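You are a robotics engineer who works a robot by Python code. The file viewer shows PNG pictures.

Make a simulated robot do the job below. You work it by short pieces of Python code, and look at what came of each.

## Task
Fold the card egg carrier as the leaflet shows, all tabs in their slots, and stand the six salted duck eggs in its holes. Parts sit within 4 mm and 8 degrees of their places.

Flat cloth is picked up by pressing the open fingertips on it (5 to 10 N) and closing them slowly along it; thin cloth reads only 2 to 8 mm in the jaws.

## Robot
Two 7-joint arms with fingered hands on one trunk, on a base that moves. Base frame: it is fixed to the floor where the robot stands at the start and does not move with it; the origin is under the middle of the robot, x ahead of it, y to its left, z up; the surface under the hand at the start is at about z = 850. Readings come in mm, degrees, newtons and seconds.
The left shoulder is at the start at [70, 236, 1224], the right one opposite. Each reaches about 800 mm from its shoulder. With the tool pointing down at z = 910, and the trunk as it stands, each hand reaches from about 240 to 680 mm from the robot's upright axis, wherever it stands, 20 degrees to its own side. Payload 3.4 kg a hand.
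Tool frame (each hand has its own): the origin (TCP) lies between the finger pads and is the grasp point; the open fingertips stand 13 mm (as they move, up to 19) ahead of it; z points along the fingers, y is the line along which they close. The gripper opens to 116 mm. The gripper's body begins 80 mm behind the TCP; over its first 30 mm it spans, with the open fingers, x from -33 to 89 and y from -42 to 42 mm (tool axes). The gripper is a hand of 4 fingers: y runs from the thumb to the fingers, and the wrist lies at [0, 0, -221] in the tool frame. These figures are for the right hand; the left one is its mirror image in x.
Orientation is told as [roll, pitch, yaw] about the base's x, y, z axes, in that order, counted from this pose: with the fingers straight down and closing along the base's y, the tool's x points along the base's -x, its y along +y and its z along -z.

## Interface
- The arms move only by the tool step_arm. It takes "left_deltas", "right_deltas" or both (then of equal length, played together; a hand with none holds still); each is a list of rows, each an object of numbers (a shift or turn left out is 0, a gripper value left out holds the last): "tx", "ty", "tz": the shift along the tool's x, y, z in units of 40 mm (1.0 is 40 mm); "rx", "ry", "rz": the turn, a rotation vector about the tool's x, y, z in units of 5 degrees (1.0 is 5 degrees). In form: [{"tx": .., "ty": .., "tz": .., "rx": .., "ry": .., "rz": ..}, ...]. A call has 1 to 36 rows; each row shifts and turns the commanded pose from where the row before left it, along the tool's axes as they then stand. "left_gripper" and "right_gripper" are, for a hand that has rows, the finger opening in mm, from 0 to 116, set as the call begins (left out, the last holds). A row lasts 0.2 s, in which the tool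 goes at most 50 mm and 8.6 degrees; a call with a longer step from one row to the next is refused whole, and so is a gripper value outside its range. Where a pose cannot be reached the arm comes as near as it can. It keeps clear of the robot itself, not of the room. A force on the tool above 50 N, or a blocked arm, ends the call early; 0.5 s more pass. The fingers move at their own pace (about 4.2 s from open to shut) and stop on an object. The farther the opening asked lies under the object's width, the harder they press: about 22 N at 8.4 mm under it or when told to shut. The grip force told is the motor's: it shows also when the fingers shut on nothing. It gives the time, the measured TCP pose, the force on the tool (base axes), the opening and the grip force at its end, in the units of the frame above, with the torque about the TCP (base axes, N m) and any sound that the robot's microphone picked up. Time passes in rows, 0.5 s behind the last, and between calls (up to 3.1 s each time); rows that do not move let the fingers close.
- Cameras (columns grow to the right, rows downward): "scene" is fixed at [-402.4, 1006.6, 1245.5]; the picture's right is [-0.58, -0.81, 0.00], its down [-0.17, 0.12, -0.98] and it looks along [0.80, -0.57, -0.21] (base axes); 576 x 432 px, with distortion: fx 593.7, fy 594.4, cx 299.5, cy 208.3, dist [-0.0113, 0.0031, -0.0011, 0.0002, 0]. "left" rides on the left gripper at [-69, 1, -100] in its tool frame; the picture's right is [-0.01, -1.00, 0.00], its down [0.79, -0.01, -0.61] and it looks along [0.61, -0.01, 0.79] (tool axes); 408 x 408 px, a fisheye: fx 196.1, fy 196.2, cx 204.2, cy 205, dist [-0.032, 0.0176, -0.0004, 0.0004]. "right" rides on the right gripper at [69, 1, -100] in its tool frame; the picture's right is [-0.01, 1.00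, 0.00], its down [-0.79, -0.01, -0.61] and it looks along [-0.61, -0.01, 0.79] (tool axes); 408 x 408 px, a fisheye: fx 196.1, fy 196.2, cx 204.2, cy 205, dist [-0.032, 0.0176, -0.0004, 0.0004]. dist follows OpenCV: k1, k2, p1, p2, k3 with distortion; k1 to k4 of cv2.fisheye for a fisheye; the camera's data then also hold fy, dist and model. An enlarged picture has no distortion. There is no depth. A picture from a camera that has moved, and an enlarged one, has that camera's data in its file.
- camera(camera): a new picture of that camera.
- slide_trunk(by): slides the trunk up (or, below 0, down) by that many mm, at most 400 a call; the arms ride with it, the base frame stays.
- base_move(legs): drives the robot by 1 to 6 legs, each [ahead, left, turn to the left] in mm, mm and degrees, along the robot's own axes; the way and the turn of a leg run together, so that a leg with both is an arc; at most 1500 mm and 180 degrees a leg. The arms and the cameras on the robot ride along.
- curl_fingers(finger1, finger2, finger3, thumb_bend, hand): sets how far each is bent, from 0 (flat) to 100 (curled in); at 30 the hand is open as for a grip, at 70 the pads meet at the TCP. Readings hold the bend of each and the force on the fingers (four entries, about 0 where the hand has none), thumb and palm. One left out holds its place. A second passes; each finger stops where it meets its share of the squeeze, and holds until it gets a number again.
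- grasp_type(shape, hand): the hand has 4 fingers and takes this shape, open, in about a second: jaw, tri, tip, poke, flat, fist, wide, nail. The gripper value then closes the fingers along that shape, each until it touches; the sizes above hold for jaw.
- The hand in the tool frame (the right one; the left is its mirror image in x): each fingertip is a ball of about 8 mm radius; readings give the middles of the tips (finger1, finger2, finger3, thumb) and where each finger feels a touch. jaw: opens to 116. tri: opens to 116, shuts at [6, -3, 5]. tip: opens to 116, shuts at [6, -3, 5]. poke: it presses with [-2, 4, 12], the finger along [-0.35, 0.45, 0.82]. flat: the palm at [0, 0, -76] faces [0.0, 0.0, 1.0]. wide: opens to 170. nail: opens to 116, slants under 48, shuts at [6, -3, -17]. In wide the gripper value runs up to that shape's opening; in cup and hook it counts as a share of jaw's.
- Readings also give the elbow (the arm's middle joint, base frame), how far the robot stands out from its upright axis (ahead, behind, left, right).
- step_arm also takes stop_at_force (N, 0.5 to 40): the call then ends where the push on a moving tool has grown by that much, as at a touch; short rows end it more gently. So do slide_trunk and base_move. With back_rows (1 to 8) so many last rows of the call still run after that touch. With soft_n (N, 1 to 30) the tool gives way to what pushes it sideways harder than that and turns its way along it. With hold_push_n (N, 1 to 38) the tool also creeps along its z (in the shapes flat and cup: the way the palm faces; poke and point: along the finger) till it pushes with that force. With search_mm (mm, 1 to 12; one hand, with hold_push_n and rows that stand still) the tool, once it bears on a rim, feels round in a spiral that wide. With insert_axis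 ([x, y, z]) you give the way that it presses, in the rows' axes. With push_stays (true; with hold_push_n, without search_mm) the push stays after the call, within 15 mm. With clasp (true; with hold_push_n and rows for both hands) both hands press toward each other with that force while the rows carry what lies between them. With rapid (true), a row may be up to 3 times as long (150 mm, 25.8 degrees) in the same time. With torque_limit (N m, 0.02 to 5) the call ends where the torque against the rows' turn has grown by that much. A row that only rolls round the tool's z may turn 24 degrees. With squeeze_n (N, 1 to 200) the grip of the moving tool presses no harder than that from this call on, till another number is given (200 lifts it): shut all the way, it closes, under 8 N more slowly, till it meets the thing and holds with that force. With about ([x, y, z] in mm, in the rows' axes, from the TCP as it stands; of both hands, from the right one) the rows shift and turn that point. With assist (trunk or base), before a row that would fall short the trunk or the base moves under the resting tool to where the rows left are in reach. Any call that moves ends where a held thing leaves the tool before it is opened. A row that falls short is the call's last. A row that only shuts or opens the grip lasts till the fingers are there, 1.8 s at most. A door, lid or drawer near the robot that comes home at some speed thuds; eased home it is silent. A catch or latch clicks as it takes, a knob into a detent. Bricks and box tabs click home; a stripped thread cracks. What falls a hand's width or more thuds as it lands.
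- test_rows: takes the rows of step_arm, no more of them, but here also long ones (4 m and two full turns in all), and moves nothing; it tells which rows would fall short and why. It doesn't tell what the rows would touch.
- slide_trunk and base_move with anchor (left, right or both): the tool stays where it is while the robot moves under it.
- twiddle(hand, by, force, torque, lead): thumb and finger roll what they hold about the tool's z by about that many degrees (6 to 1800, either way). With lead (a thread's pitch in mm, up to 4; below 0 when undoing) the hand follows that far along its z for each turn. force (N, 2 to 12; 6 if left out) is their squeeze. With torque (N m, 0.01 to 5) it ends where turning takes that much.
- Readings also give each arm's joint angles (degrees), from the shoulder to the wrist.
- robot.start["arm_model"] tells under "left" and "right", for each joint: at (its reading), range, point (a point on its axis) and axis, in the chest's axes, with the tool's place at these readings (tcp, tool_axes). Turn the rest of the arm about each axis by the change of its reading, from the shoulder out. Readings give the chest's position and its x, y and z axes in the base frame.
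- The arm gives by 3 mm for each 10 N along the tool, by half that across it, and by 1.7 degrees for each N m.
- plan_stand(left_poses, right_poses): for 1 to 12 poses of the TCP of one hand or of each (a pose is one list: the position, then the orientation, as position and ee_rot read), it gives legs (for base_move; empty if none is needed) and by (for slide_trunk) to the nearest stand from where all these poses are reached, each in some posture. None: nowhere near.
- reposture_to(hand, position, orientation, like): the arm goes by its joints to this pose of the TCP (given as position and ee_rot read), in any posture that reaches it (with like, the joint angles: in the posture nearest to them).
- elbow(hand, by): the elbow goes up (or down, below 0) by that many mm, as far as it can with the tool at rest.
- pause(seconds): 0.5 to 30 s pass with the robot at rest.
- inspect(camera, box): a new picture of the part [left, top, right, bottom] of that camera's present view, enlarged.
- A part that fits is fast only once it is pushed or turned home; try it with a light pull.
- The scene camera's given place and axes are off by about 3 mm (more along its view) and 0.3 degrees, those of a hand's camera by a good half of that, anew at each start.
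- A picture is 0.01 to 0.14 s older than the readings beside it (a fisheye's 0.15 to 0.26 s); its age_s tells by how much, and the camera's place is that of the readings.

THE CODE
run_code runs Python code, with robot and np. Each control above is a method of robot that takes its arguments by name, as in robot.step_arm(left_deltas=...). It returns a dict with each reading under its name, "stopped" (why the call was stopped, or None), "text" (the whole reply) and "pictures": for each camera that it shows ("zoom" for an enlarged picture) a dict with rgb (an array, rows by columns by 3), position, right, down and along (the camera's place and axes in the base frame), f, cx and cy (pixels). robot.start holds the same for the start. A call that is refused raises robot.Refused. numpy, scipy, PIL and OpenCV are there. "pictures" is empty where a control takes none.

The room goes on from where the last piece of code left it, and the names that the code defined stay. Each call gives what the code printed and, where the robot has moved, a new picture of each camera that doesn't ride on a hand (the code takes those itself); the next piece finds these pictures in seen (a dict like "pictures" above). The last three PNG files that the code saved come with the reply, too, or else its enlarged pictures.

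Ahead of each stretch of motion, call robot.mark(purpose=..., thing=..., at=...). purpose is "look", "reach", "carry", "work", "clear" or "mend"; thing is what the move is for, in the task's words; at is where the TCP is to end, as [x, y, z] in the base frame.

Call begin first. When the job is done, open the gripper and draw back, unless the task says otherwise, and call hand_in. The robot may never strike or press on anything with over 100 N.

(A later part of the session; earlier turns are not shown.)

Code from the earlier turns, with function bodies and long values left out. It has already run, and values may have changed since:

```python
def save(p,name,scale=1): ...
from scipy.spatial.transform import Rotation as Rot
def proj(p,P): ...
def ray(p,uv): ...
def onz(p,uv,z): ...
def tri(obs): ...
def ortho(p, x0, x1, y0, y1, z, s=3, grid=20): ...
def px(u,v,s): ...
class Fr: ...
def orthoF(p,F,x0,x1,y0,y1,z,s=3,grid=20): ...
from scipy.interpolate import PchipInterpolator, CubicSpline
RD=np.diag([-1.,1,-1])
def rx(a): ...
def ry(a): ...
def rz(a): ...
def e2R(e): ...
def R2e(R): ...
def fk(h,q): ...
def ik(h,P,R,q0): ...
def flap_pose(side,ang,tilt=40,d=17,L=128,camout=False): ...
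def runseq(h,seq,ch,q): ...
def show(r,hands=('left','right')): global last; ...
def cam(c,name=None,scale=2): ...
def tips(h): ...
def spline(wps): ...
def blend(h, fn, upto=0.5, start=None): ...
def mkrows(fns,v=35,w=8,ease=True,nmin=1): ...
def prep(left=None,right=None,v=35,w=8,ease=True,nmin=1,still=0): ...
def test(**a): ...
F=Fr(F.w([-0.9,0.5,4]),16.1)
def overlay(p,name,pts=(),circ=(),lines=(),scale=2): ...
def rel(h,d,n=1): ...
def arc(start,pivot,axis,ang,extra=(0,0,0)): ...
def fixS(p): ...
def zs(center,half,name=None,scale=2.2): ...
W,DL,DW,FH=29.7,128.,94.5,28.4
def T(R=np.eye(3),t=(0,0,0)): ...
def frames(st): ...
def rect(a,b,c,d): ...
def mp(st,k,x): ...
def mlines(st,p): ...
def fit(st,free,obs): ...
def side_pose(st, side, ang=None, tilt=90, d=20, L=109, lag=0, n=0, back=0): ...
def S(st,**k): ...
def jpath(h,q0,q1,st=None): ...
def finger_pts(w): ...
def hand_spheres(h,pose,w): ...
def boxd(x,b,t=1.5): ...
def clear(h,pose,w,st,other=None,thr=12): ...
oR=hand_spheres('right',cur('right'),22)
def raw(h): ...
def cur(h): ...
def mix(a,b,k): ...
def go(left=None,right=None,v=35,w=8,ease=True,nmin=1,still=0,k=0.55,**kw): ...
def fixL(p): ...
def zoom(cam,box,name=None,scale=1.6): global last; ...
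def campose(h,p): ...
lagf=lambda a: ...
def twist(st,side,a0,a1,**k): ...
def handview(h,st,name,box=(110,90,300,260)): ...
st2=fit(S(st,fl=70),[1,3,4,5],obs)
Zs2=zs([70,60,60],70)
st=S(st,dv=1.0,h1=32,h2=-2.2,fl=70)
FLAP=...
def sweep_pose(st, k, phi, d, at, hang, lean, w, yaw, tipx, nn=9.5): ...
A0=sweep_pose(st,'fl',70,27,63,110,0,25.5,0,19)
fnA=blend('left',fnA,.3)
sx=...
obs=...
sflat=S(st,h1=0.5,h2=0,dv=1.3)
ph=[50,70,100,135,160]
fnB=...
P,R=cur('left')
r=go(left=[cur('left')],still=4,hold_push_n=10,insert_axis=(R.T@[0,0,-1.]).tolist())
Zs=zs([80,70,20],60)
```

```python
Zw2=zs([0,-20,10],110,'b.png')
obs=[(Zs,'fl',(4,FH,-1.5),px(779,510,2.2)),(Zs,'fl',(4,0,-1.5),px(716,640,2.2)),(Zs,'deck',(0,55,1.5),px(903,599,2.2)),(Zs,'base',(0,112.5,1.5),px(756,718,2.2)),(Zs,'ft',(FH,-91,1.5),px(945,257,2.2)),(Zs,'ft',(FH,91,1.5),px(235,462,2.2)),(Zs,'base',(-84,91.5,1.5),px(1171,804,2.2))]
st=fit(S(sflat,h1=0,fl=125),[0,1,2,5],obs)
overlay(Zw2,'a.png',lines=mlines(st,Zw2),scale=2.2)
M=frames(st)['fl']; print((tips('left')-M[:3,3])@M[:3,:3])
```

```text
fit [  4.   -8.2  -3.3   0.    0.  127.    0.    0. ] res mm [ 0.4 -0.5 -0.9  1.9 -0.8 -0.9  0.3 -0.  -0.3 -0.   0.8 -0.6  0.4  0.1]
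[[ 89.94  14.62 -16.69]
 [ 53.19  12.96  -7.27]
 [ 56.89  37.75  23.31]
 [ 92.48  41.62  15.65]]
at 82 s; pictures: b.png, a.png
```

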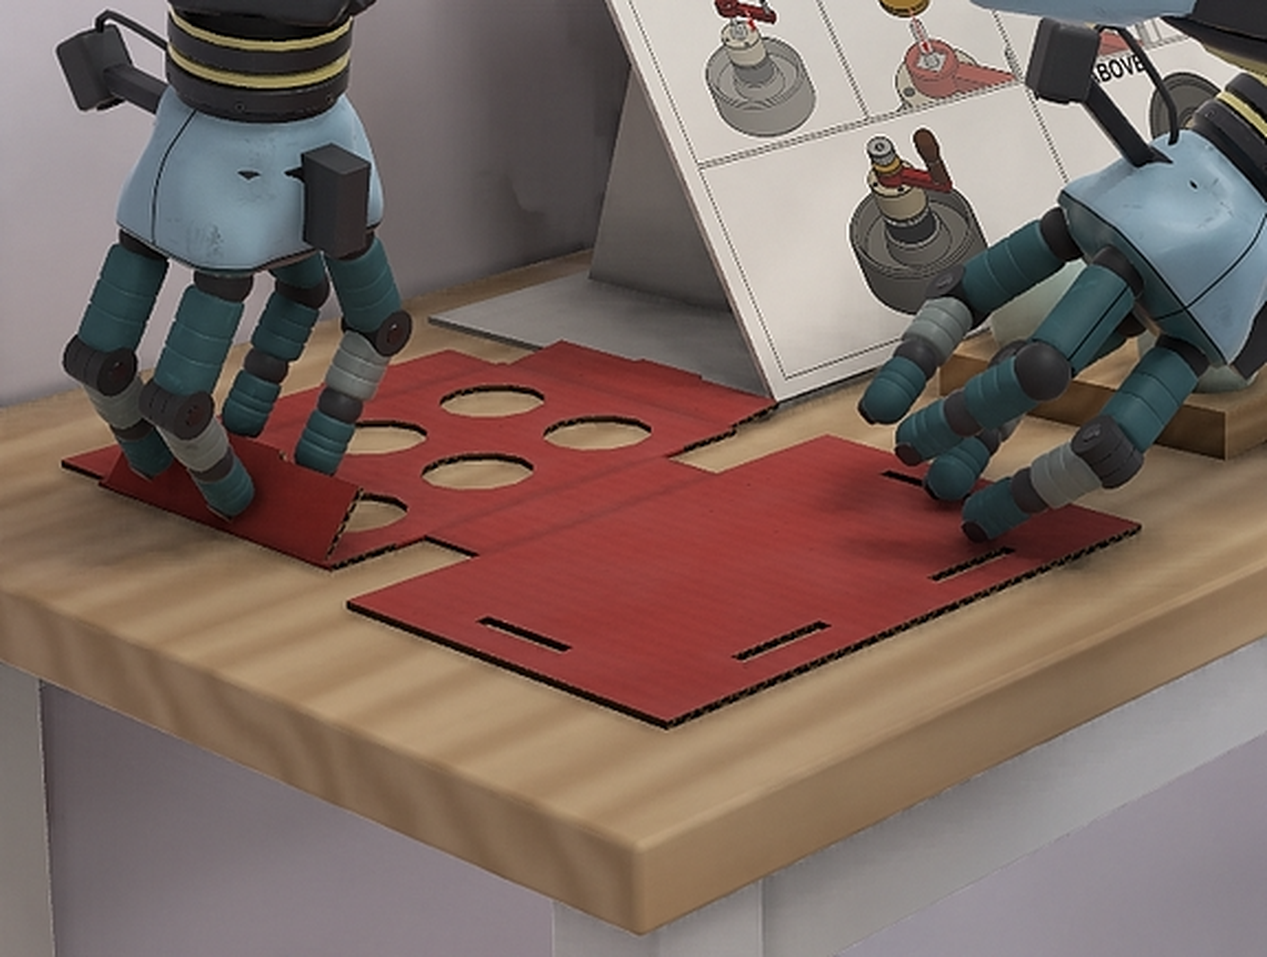

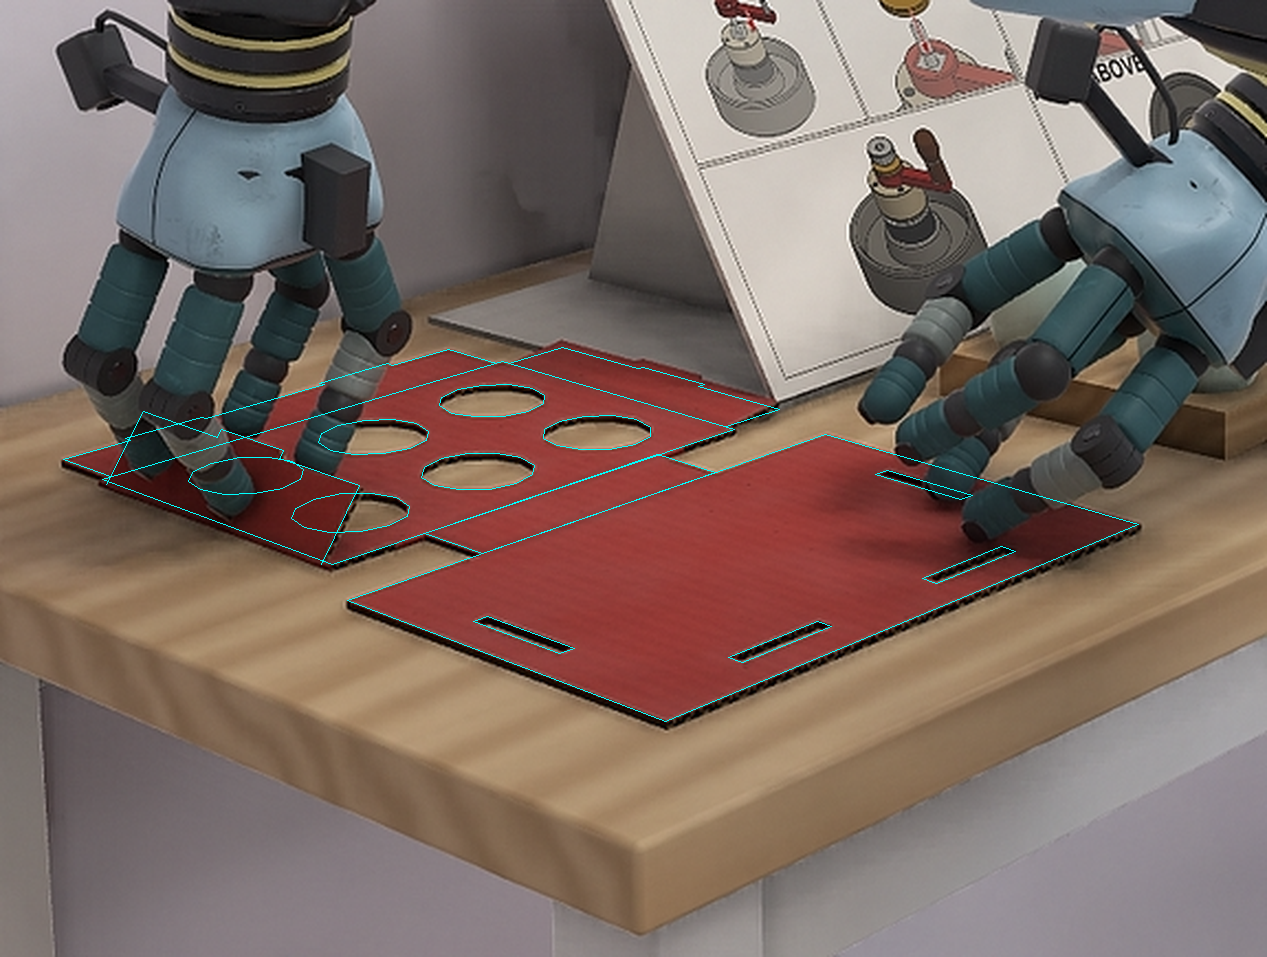

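```python
def keyfn(ph,**cols):
    f={k:PchipInterpolator(np.linspace(0,1,len(ph)),v) for k,v in dict(ph=ph,**cols).items()}
    return lambda s:{k:float(g(s)) for k,g in f.items()}
kf=keyfn([127,105,85,64],d=[13,18,23,29],hang=[86,92,97,102],nn=[7.3,9,9.5,9.5],at=[53,55,58,62])
fnC=blend('left',lambda s:(lambda k:sweep_pose(st,'fl',k['ph'],k['d'],k['at'],k['hang'],-12,25.5,3.3,19,k['nn']))(kf(s)),.6)
robot.mark(purpose='mend',thing='card egg carrier (slide it clear of the leaflet stand)',at=F.w(fnC(1)[0]+[-22,55,0]).tolist())
r=go(left=fnC,v=10,w=5)
stN=S(st,du=-12,dv=40,dy=0.0,fl=65)
def carry(h,st0,st1):
    P,R=cur(h); M0=np.linalg.inv(frames(st0)['base'])
    def f(s):
        M=frames(np.array(st0)+(np.array(st1)-st0)*s)['base']@M0
        return M[:3,:3]@P+M[:3,3],M[:3,:3]@R
    return f
r=go(left=carry('left',st,stN),right=carry('right',st,stN),v=10,still=2)
Zw2=zs([-10,20,10],110); overlay(Zw2,'a.png',lines=mlines(stN,Zw2),scale=2.2)
```

```text
t 83.5 stopped None {}
  left card pos [117.2  76.5  24.6] rot [ 11.2 -12.4  -2.4] F [-1.63 -2.76  3.7 ] M [-0.14  0.12  0.  ] w 25.9 g 0.0 q [  97.   13. -115.   66.  -91.   72.  -37.] ff [0.0, 0.0, 6.4, 0.0, 0.0, 0.1]
  right card pos [-97.4 -69.6  28.6] rot [   0.    52.2 -125.2] F [ 0.25  0.14 10.6 ] M [-0.04  0.04 -0.04] w 22.0 g 0.1 q [  79.   60. -112.  138. -161.   33.  -34.] ff [0.0, 4.5, 5.6, 0.0, 0.0, 0.1]
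    left aim [119.7  79.9  25.2] off [-2.5 -3.4 -0.6]
    left_touch [None, None, [23.2, -25.9, 13.9], None]
    right_still pressing with 8
    right_touch [None, [-23.0, 21.3, 14.4], [-22.9, -20.7, 14.3], None]
t 86.1 stopped None {}
  left card pos [ 98.2 132.5  24.5] rot [ 11.1 -12.5   1. ] F [-0.03 -0.82  3.9 ] M [-0.07  0.04  0.01] w 25.9 g 0.0 q [ 100.   24. -117.   79.  -93.   72.  -32.] ff [0.0, 0.1, 4.3, 0.0, 0.0, 0.0]
  right card pos [-108.7  -27.2   26.1] rot [   0.    52.1 -121.7] F [-0.58 -0.56  5.2 ] M [-0.03  0.02  0.  ] w 21.9 g 0.1 q [  74.   52. -106.  137. -160.   38.  -35.] ff [0.1, 1.7, 2.1, 0.0, 0.1, 0.0]
    left aim [ 97.1 132.7  24.9] off [ 1.1 -0.2 -0.4]
    right aim [-109.   -27.4   28.1] off [ 0.3  0.2 -2. ]
    left_mean force [ 1.22 -1.13  4.07]
    left_touch [None, None, [21.9, -21.7, 13.6], None]
    right_mean force [-0.94 -1.14  5.02]
    right_touch [None, [-22.9, 19.9, 13.9], [-22.0, -20.8, 14.0], None]
at 86 s; pictures: scene, a.png
```

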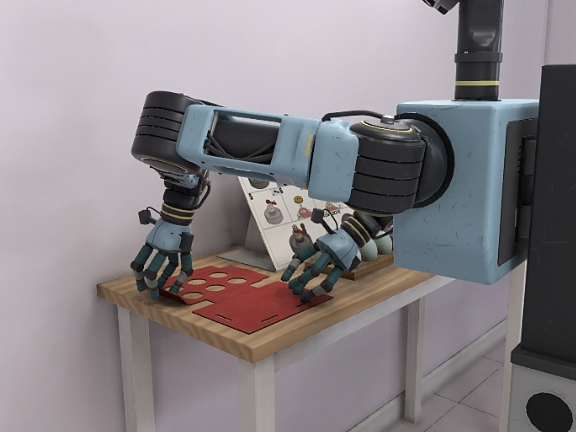

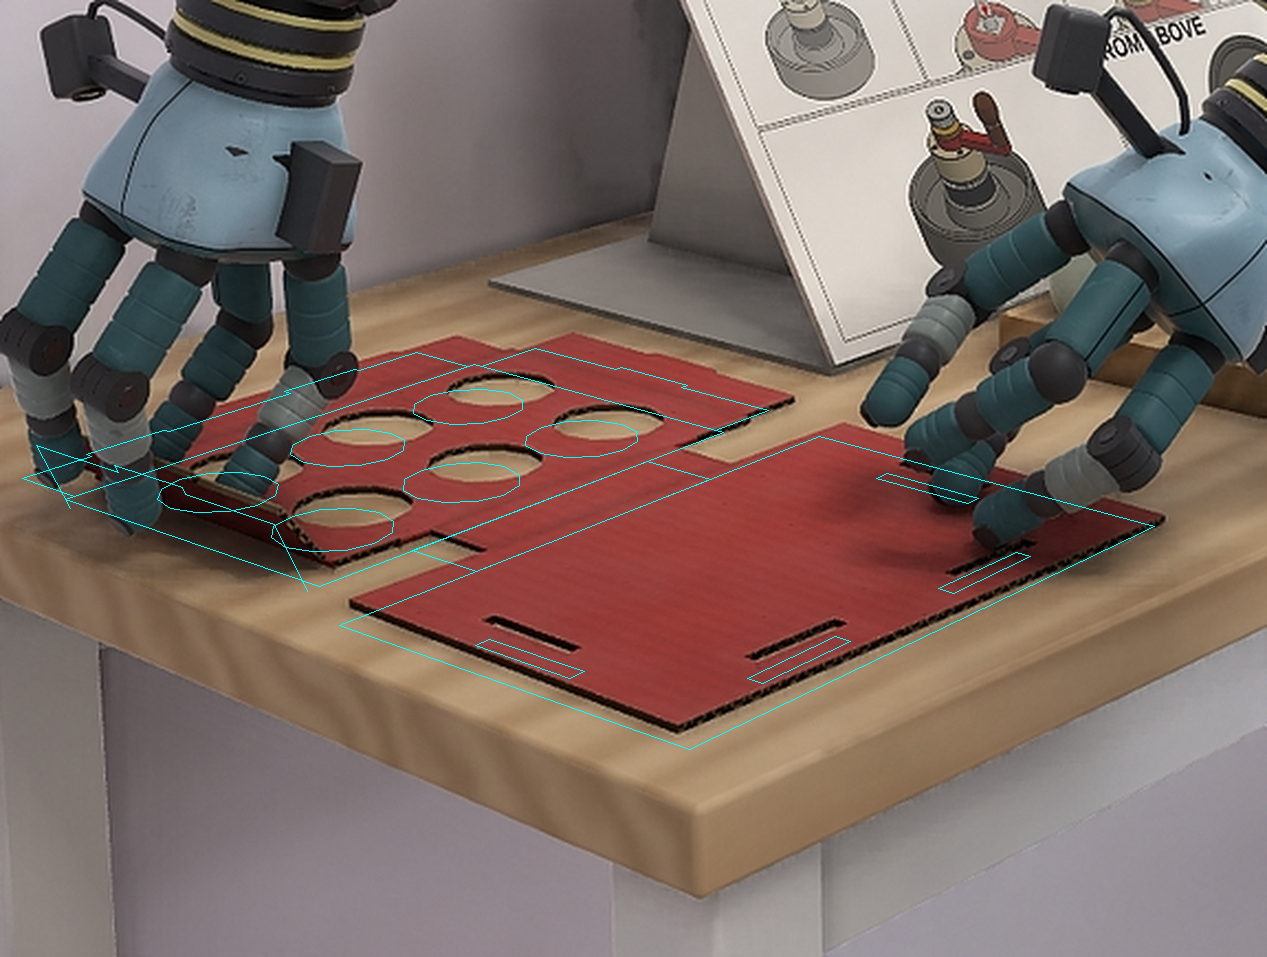

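```python
obs=[(Zw2,'base',(0,112.5,1.5),px(349,600,2.2)),(Zw2,'base',(-146,112.5,1.5),px(680,725,2.2)),(Zw2,'base',(-146,-112.5,1.5),px(1165,514,2.2)),(Zw2,'base',(0,-112.5,1.5),px(840,423,2.2)),(Zw2,'ft',(FH,-91,1.5),px(455,336,2.2)),(Zw2,'fr',(124,-FH,1.5),px(572,333,2.2)),(Zw2,'fl',(4,FH,1.5),px(286,516,2.2))]
st=fit(stN,[0,1,2,5],obs)
Zs=zs([70,110,20],50); overlay(Zs,'a.png',lines=mlines(st,Zs),circ=[(t,8) for t in tips('left')],scale=2.2)
ZL9=handview('left',st,'b.png')
M=frames(st)['fl']; print((tips('left')-M[:3,3])@M[:3,:3])
```

```text
fit [-4.  23.6 -2.4  0.   0.  48.2  0.   0. ] res mm [ 1.   0.1  0.5  0.3 -0.6  0.5  0.7 -0.  -0.  -0.1 -0.1  0.2 -1.4 -1.1]
campose [ 98.  133.7  24. ]
[[ 84.65  50.01 -10.96]
 [ 47.51  41.63 -15.24]
 [ 52.47   7.58  10.55]
 [ 88.55  16.09  13.85]]
at 86 s; pictures: a.png, b.png
```

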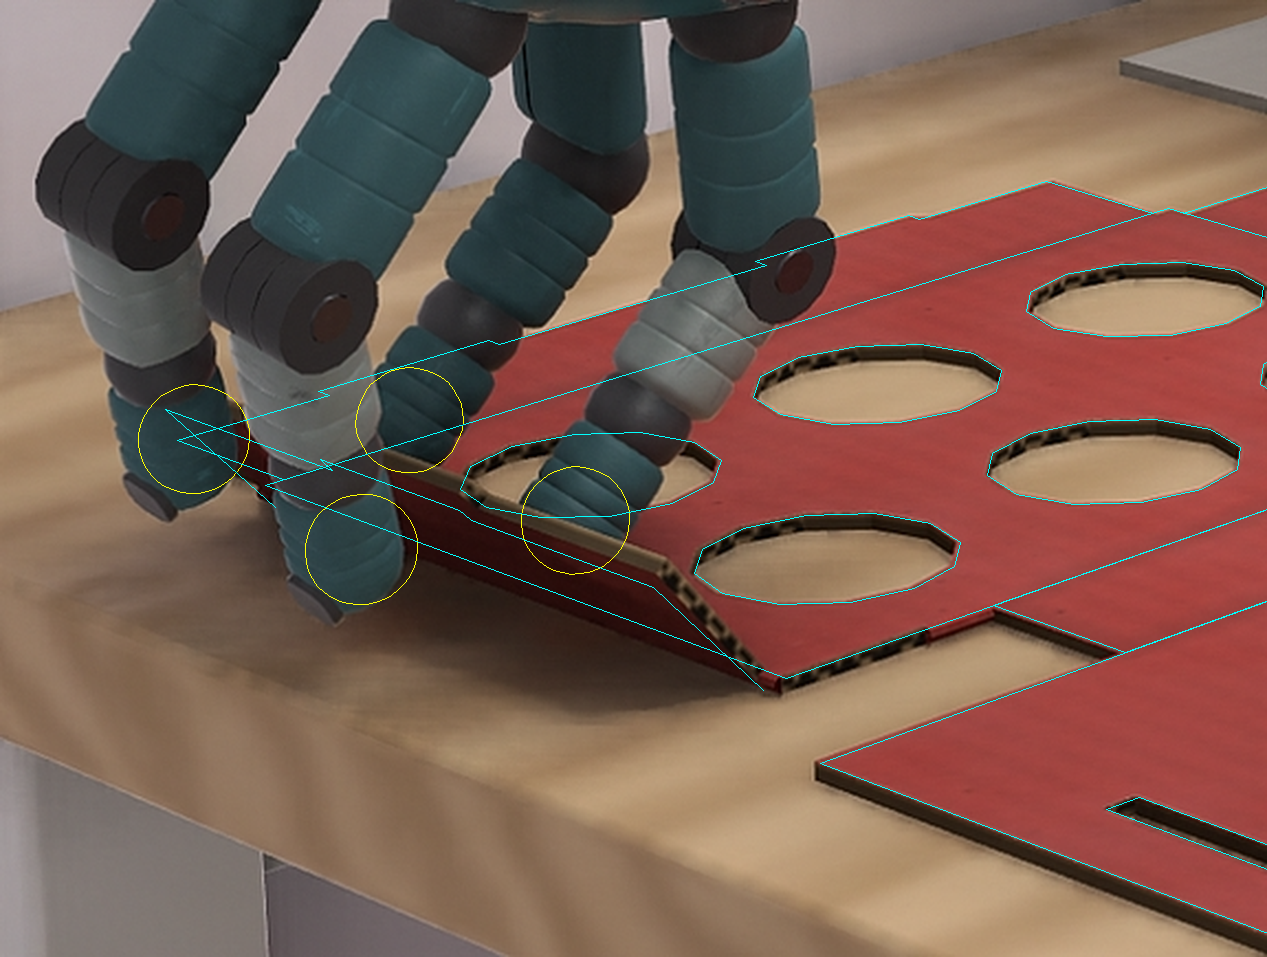

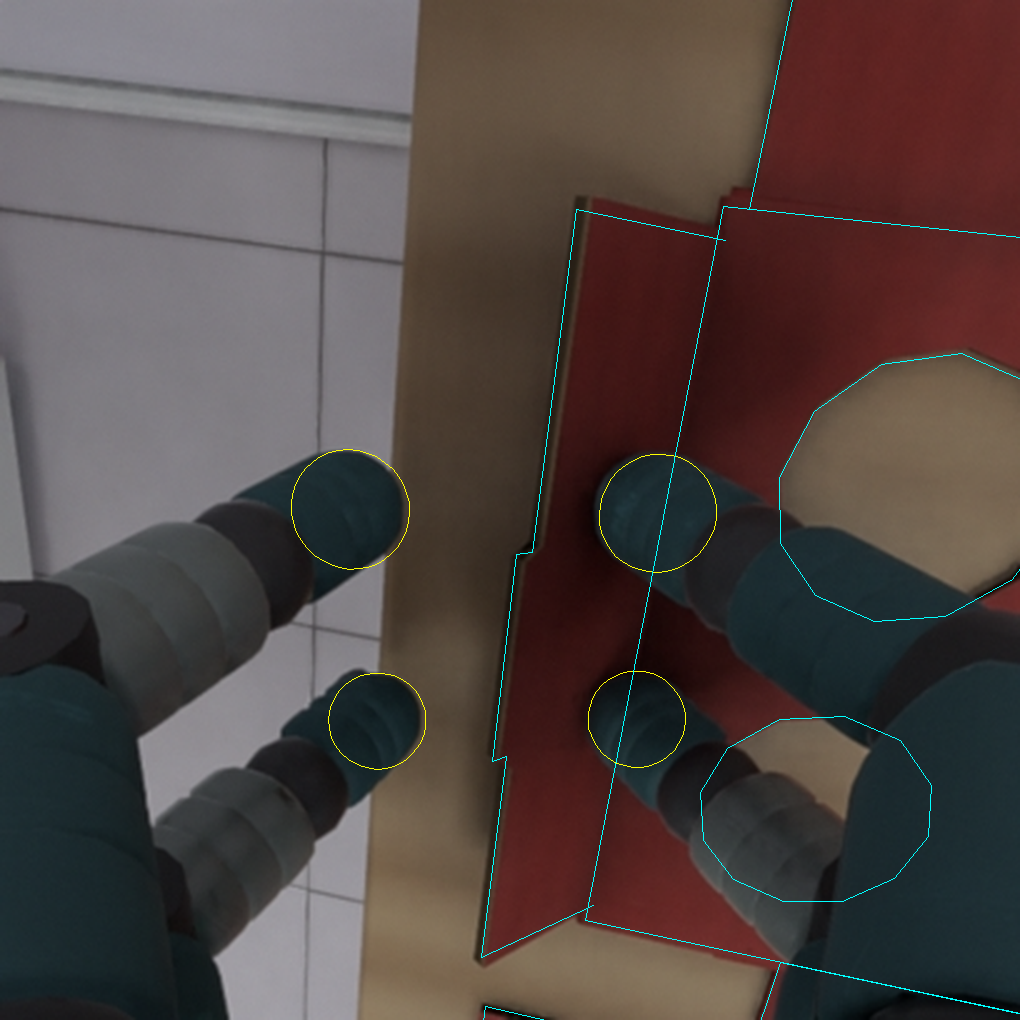

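```python
P,R=cur('right')
robot.mark(purpose='work',thing='card egg carrier (hold the base, crease the left flap flat)',at=F.w(sweep_pose(st,'fl',175,17,64,87,-12,25.5,0,19,11)[0]).tolist())
r=go(right=[cur('right')],still=3,hold_push_n=20,insert_axis=(R.T@[0,0,-1.]).tolist(),push_stays=True)
kf=keyfn([30,62,88,105,128,150],d=[42,30,31,31.5,27,22.5],hang=[101,100,110,113,104,93],nn=[2,9.5,9.5,9.3,8.8,8.6],at=[49,60,64,64,64,64])
fnB=blend('left',lambda s:(lambda k:sweep_pose(st,'fl',k['ph'],k['d'],k['at'],k['hang'],-12,25.5,0,19,k['nn']))(kf(s)),.2)
for s in np.linspace(0,1,11):
    P,R=fnB(s); M=frames(st)['deck']; print((((P+np.array([[19,20.8,5],[19,-20.8,5]])@R.T)-M[:3,3])@M[:3,:3]-[0,DW,0]).round(1).tolist())
```

```text
t 87.1 stopped None {}
  left card pos [ 97.8 132.5  24.9] rot [ 11.1 -12.6   1. ] F [ 1.29 -2.04  4.8 ] M [-0.1   0.07  0.04] w 25.0 g 0.1 q [ 100.   24. -117.   78.  -93.   72.  -33.] ff [0.0, 0.0, 4.6, 0.1, 0.0, 0.0]
  right card pos [-110.9  -27.2   27.3] rot [   0.3   52.4 -121.6] F [-0.62 -0.34 19.8 ] M [-0.03  0.06 -0.05] w 22.7 g 0.1 q [  73.   52. -106.  136. -160.   38.  -35.] ff [0.0, 8.7, 10.8, 0.0, 0.0, 0.0]
    right aim [-108.8  -27.3   27. ] off [-2.1  0.   0.3]
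    left_mean force [ 0.8  -1.18  4.07]
    left_touch [None, None, [22.3, -20.2, 12.7], None]
    right_mean force [-0.35 -0.56 15.32]
    right_still pressing with 20
    right_touch [None, [-23.5, 20.9, 13.9], [-23.5, -20.1, 13.0], None]
[[47.9, 38.8, 21.3], [52.0, -1.8, 13.4]]
[[55.0, 29.1, 20.7], [57.1, -11.9, 13.4]]
[[60.0, 22.5, 22.0], [60.0, -18.4, 14.8]]
[[62.7, 16.6, 27.2], [62.7, -23.7, 16.9]]
[[64.0, 10.6, 30.7], [64.0, -28.5, 16.4]]
[[64.0, 5.8, 32.2], [64.0, -32.7, 16.6]]
[[64.0, 0.9, 32.9], [64.0, -37.4, 16.6]]
[[64.0, -5.0, 30.8], [64.0, -44.1, 16.7]]
[[64.0, -9.6, 26.7], [64.0, -50.0, 16.6]]
[[64.0, -13.0, 22.8], [64.0, -54.1, 16.4]]
[[64.0, -15.1, 18.7], [64.0, -56.7, 16.5]]
at 87 s; pictures: scene
```

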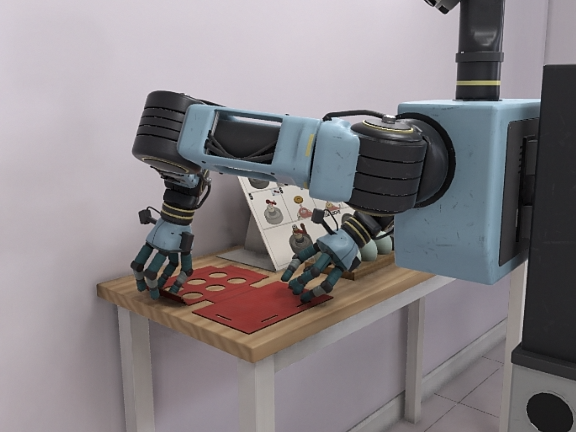

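```python
r=go(left=fnB,v=8,w=4,still=2)
Zs=zs([70,100,20],55); overlay(Zs,'a.png',lines=mlines(S(st,fl=150),Zs),scale=2.2)
M=frames(S(st,fl=150))['fl']; print((tips('left')-M[:3,3])@M[:3,:3])
```

```text
t 90.9 stopped None {}
  left card pos [108.7  77.4  24.6] rot [  3.9 -11.9  -3.4] F [0.96 2.95 3.  ] M [ 0.14  0.03 -0.08] w 25.0 g 0.1 q [  97.   20. -112.   72.  -90.   69.  -40.] ff [0.1, 4.5, 0.0, 0.0, 0.0, 0.1]
  right card pos [-110.6  -27.3   27.4] rot [   0.2   52.3 -121.6] F [ 0.76 -2.41 19.8 ] M [-0.06  0.17  0.  ] w 22.7 g 0.0 q [  73.   52. -106.  137. -160.   38.  -35.] ff [0.0, 6.4, 13.1, 0.1, 0.1, 0.0]
    left aim [109.5  77.1  24.9] off [-0.8  0.3 -0.3]
    left_mean force [0.76 3.12 3.16]
    left_touch [None, [22.3, 22.0, 12.8], None, None]
    right_mean force [ 0.62 -2.45 19.06]
    right_still pressing with 20
    right_touch [None, [-22.7, 20.8, 14.4], [-23.3, -21.4, 13.0], None]
[[100.57  26.4  -16.  ]
 [ 63.23  20.71  -9.54]
 [ 63.31  56.58  13.99]
 [100.23  61.18   7.9 ]]
at 91 s; pictures: scene, a.png
```

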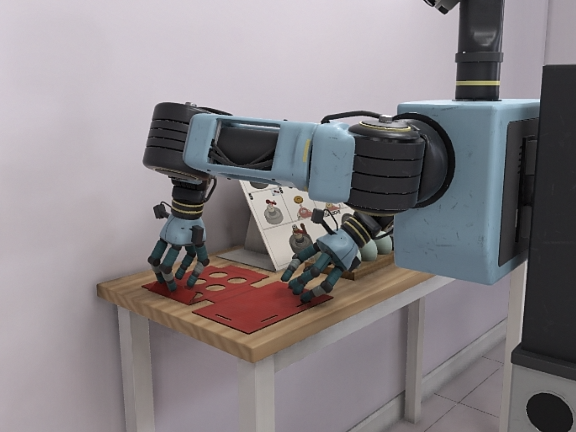

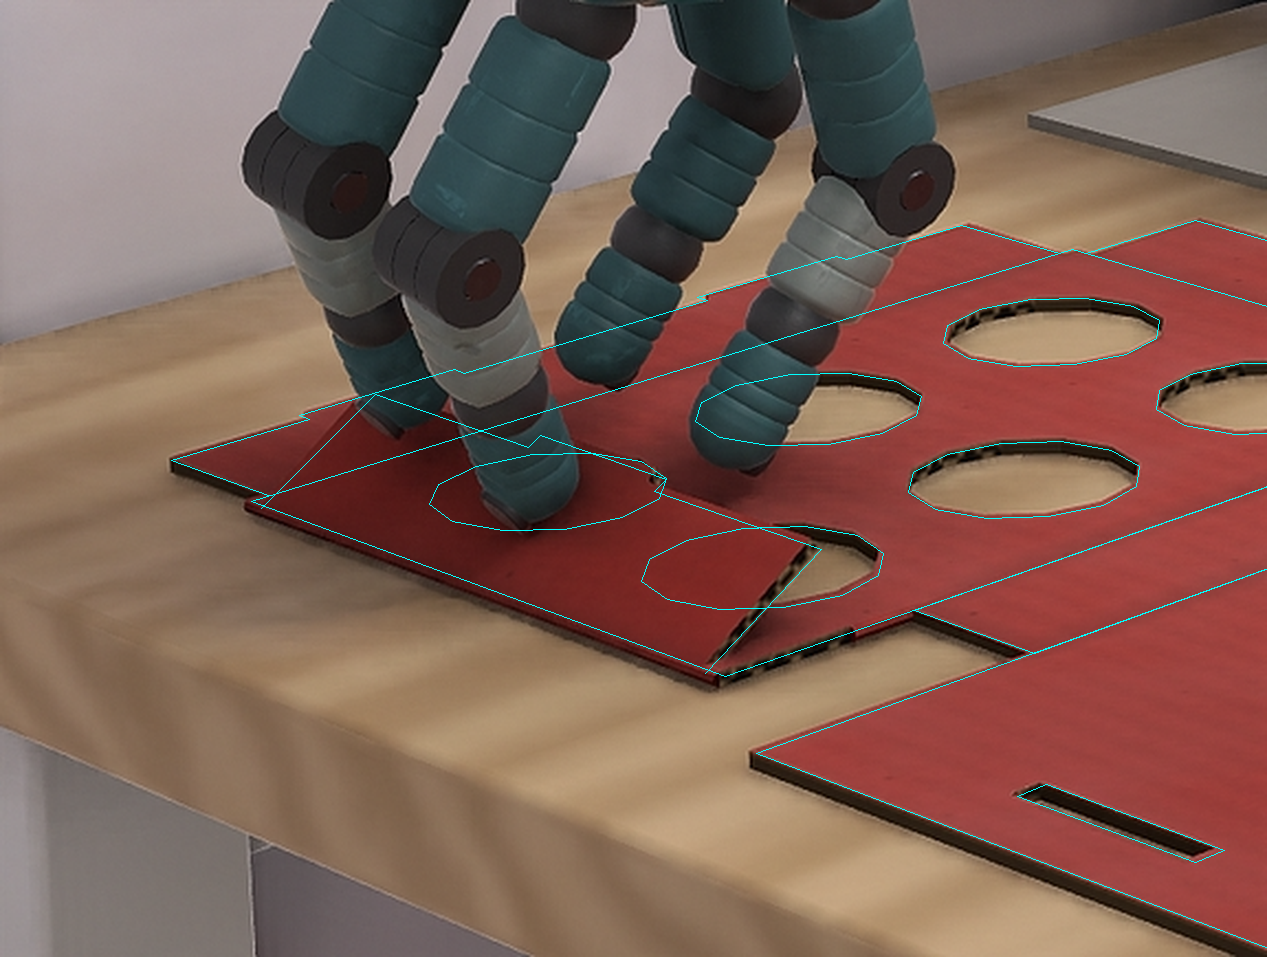

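```python
end=sweep_pose(st,'fl',174,22,64,83,-12,25.5,0,19,13)
r=go(left=[end],v=3,w=4,ease=False)
P,R=cur('left')
r=go(left=[cur('left')],still=3,hold_push_n=11,insert_axis=(R.T@[0,0,-1.]).tolist())
Zs=zs([70,100,20],55); overlay(Zs,'a.png',lines=mlines(S(st,fl=175),Zs),scale=2.2); save(Zs,'b.png',2.2)
M=frames(st)['deck']; print((tips('left')-M[:3,3])@M[:3,:3]-[0,DW,0])
```

```text
t 92.1 stopped None {}
  left card pos [109.6  74.   24.3] rot [ -7.5 -12.   -1.1] F [0.46 1.95 1.6 ] M [ 0.07  0.03 -0.07] w 24.3 g 0.0 q [  94.   26. -107.   75.  -86.   62.  -44.] ff [0.0, 3.0, 0.1, 0.1, 0.0, 0.0]
  right card pos [-110.5  -27.5   27.4] rot [   0.2   52.3 -121.6] F [-0.8  -1.33 20.2 ] M [-0.03  0.14  0.  ] w 22.7 g 0.1 q [  74.   52. -106.  136. -160.   38.  -35.] ff [0.1, 7.0, 12.6, 0.0, 0.0, 0.0]
    left aim [109.4  73.5  25. ] off [ 0.2  0.5 -0.7]
    left_touch [None, [22.6, 17.4, 12.5], None, None]
    right_still pressing with 20
    right_touch [None, [-22.3, 21.0, 14.0], [-22.7, -20.4, 13.9], None]
t 93.6 stopped None {}
  left card pos [111.1  72.9  22.2] rot [ -7.5 -12.   -1. ] F [ 1.49 -0.95  9.  ] M [0.17 0.2  0.03] w 25.1 g 0.0 q [  94.   26. -107.   74.  -86.   62.  -44.] ff [0.1, 10.0, 0.0, 0.1, 0.0, 0.1]
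  right card pos [-110.7  -27.8   27.7] rot [   0.2   52.3 -121.5] F [ 1.16 -2.1  19.8 ] M [-0.01  0.11  0.02] w 22.5 g 0.0 q [  73.   52. -106.  136. -160.   38.  -35.] ff [0.0, 5.8, 13.9, 0.0, 0.0, 0.0]
    left aim [109.5  73.7  24.6] off [ 1.6 -0.8 -2.4]
    left_mean force [ 1.52 -0.19  7.75]
    left_touch [None, [22.7, 18.7, 11.2], None, None]
    right_mean force [ 0.96 -1.93 20.04]
    right_still pressing with 20
    right_touch [None, [-22.6, 23.9, 14.4], [-23.2, -21.5, 14.1], None]
[[102.75 -19.4   20.53]
 [ 65.38 -24.6   15.1 ]
 [ 65.45 -61.81  17.46]
 [102.36 -61.35  25.16]]
at 94 s; pictures: scene, a.png, b.png
```

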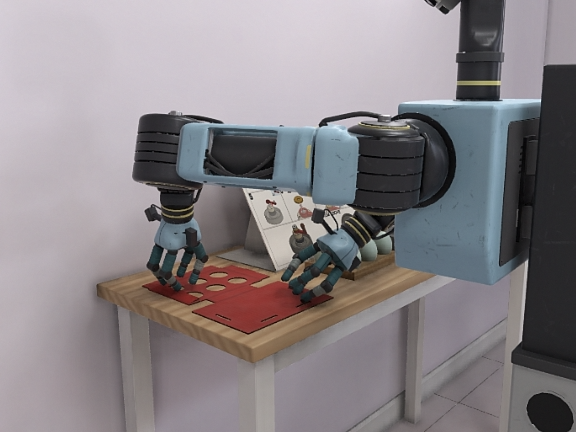

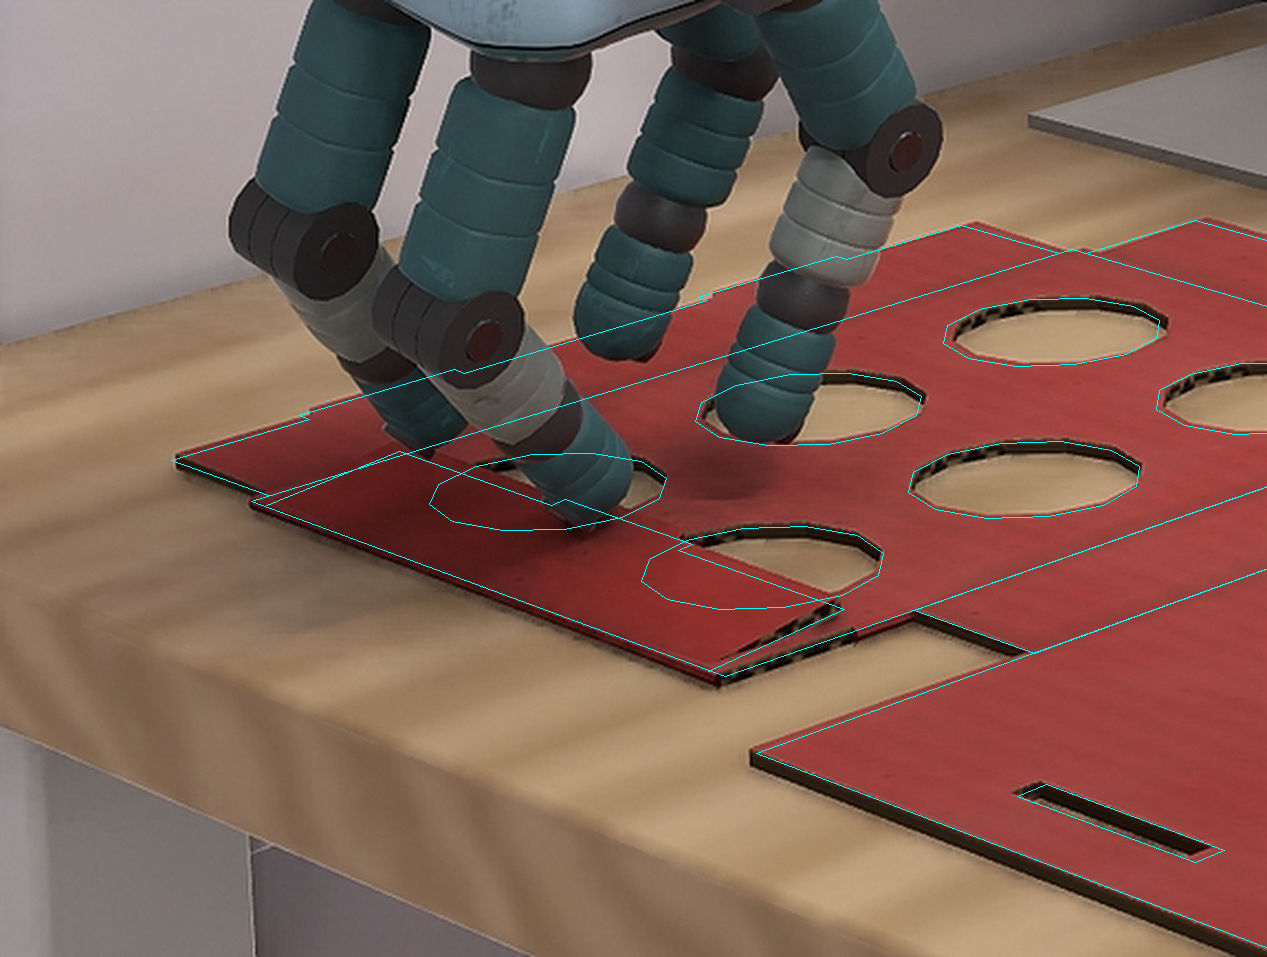

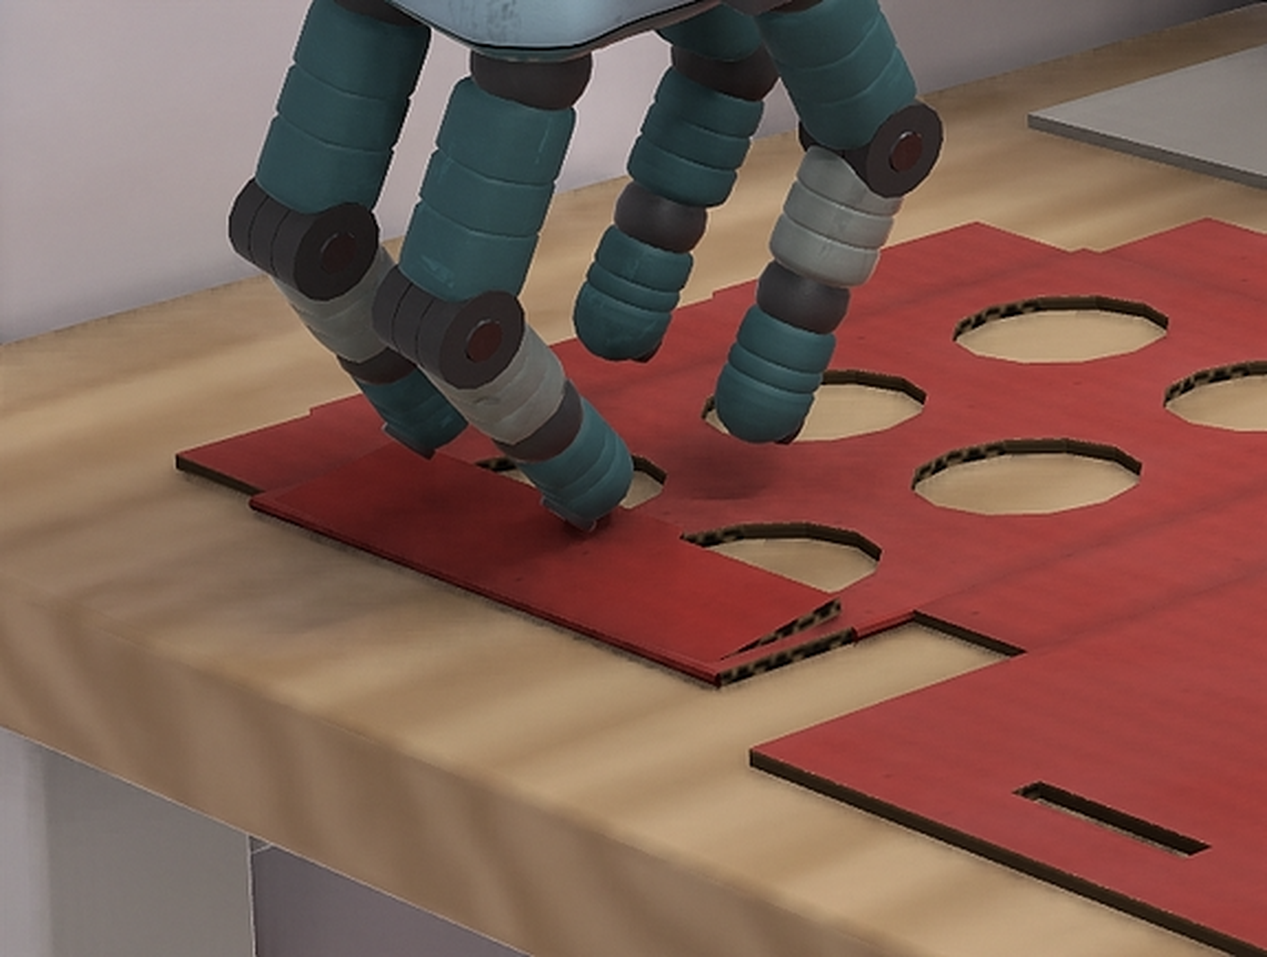

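```python
st=S(st,dy=-2.9,dv=23,du=-3.6)
tgt=(np.array([72,15,92.]),ry(-20)@rx(5)@RD)
robot.mark(purpose='reach',thing='card egg carrier (right flap)',at=F.w([60,-80,45]).tolist())
r=go(left=[(np.array([108,55,34.]),ry(-13)@rx(-6)@RD),tgt],v=14,left_gripper=44,still=1)
Zs=zs([60,20,40],85); overlay(Zs,'a.png',lines=mlines(S(st,h1=32,h2=-2,fl=88),Zs),scale=2.2)
L10=cam('left','b.png')
```

```text
t 96.1 stopped None {}
  left card pos [70.8 13.6 89.3] rot [  5.2 -20.3   0.3] F [-0.16  0.15  0.1 ] M [ 0.   -0.03  0.01] w 43.4 g 0.0 q [ 106.   16. -110.   87.  -95.   73.  -17.] ff [0.0, 0.0, 0.0, 0.1, 0.0, 0.0]
  right card pos [-108.8  -28.    28.6] rot [   0.2   52.2 -121.5] F [ 4.03 -3.35 20.7 ] M [ 0.    0.11 -0.01] w 22.7 g 0.1 q [  74.   52. -106.  136. -160.   38.  -35.] ff [0.0, 6.5, 13.9, 0.0, 0.0, 0.0]
    left aim [72. 15. 92.] off [-1.2 -1.4 -2.7]
    right_still pressing with 20
    right_touch [None, [-23.4, 24.6, 13.8], [-22.5, -22.7, 13.9], None]
at 96 s; pictures: scene, a.png, b.png
```

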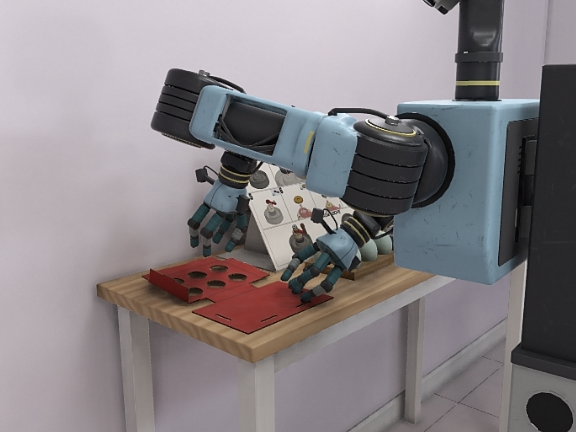

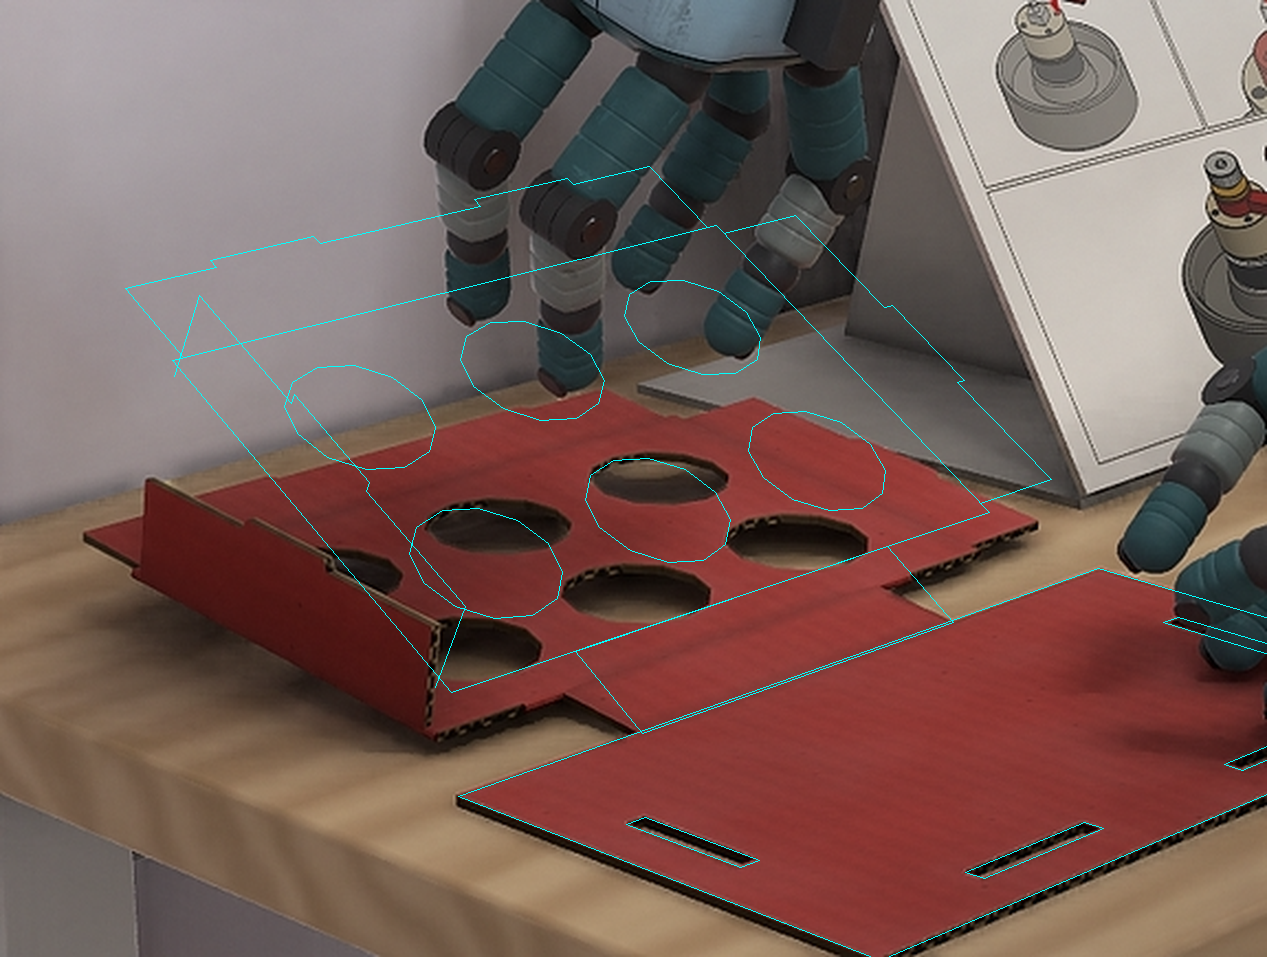

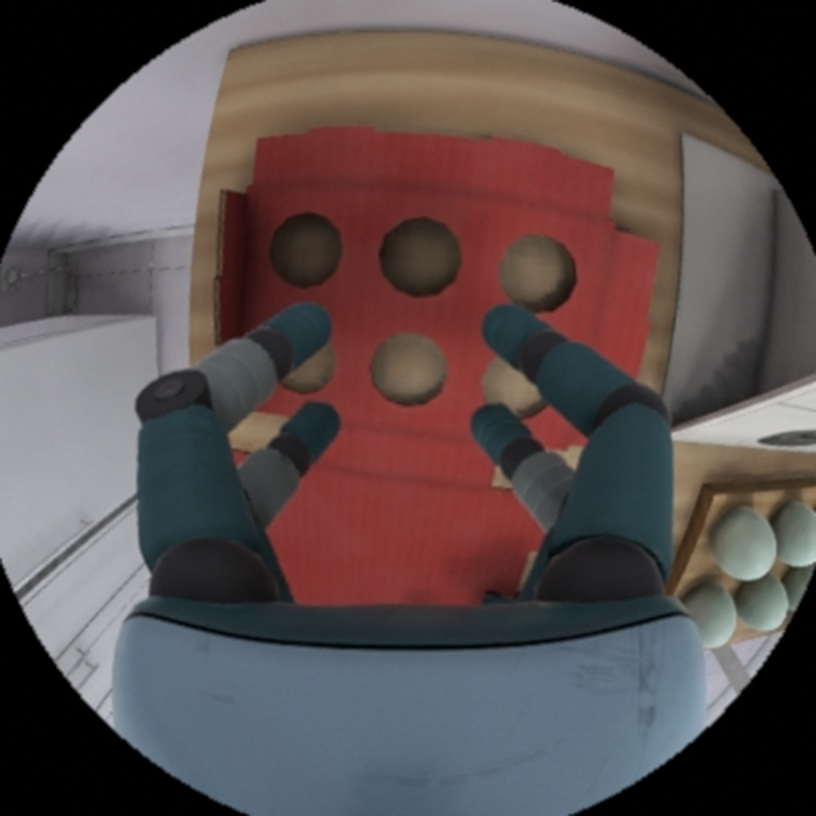

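```python
Zf=zs([85,118,15],36)
obs=[(Zs,'fl',(4,FH,-1.5),px(430,627,2.2)),(Zs,'fl',(124,FH,-1.5),px(144,479,2.2)),(Zs,'fl',(4,0,-1.5),px(424,729,2.2)),(Zs,'deck',(0,55,1.5),px(566,694,2.2)),(Zs,'base',(0,112.5,1.5),px(457,796,2.2)),(Zs,'base',(0,-112.5,1.5),px(1100,568,2.2)),(Zs,'ft',(FH,91,1.5),px(83,531,2.2)),(Zs,'fr',(124,-FH,1.5),px(754,398,2.2)),(Zs,'fr',(4,-FH,1.5),px(1039,520,2.2))]
st=fit(S(st,h1=5,fl=85),[0,1,2,3,4,5],obs)
overlay(Zf,'a.png',lines=mlines(st,Zf),scale=2.2)
ZL9=handview('left',st,'b.png',box=(70,50,340,260))
```

```text
fit [-3.7 23.3 -3.   8.  -1.7 91.3  0.   0. ] res mm [ 0.1  0.1  0.   0.1  0.2  1.  -0.7 -1.2  0.2  0.1 -0.5  0.4  0.8  0.2
  0.  -0.3 -0.2  0.1]
campose [71.7 14.6 88.6]
at 96 s; pictures: a.png, b.png
```

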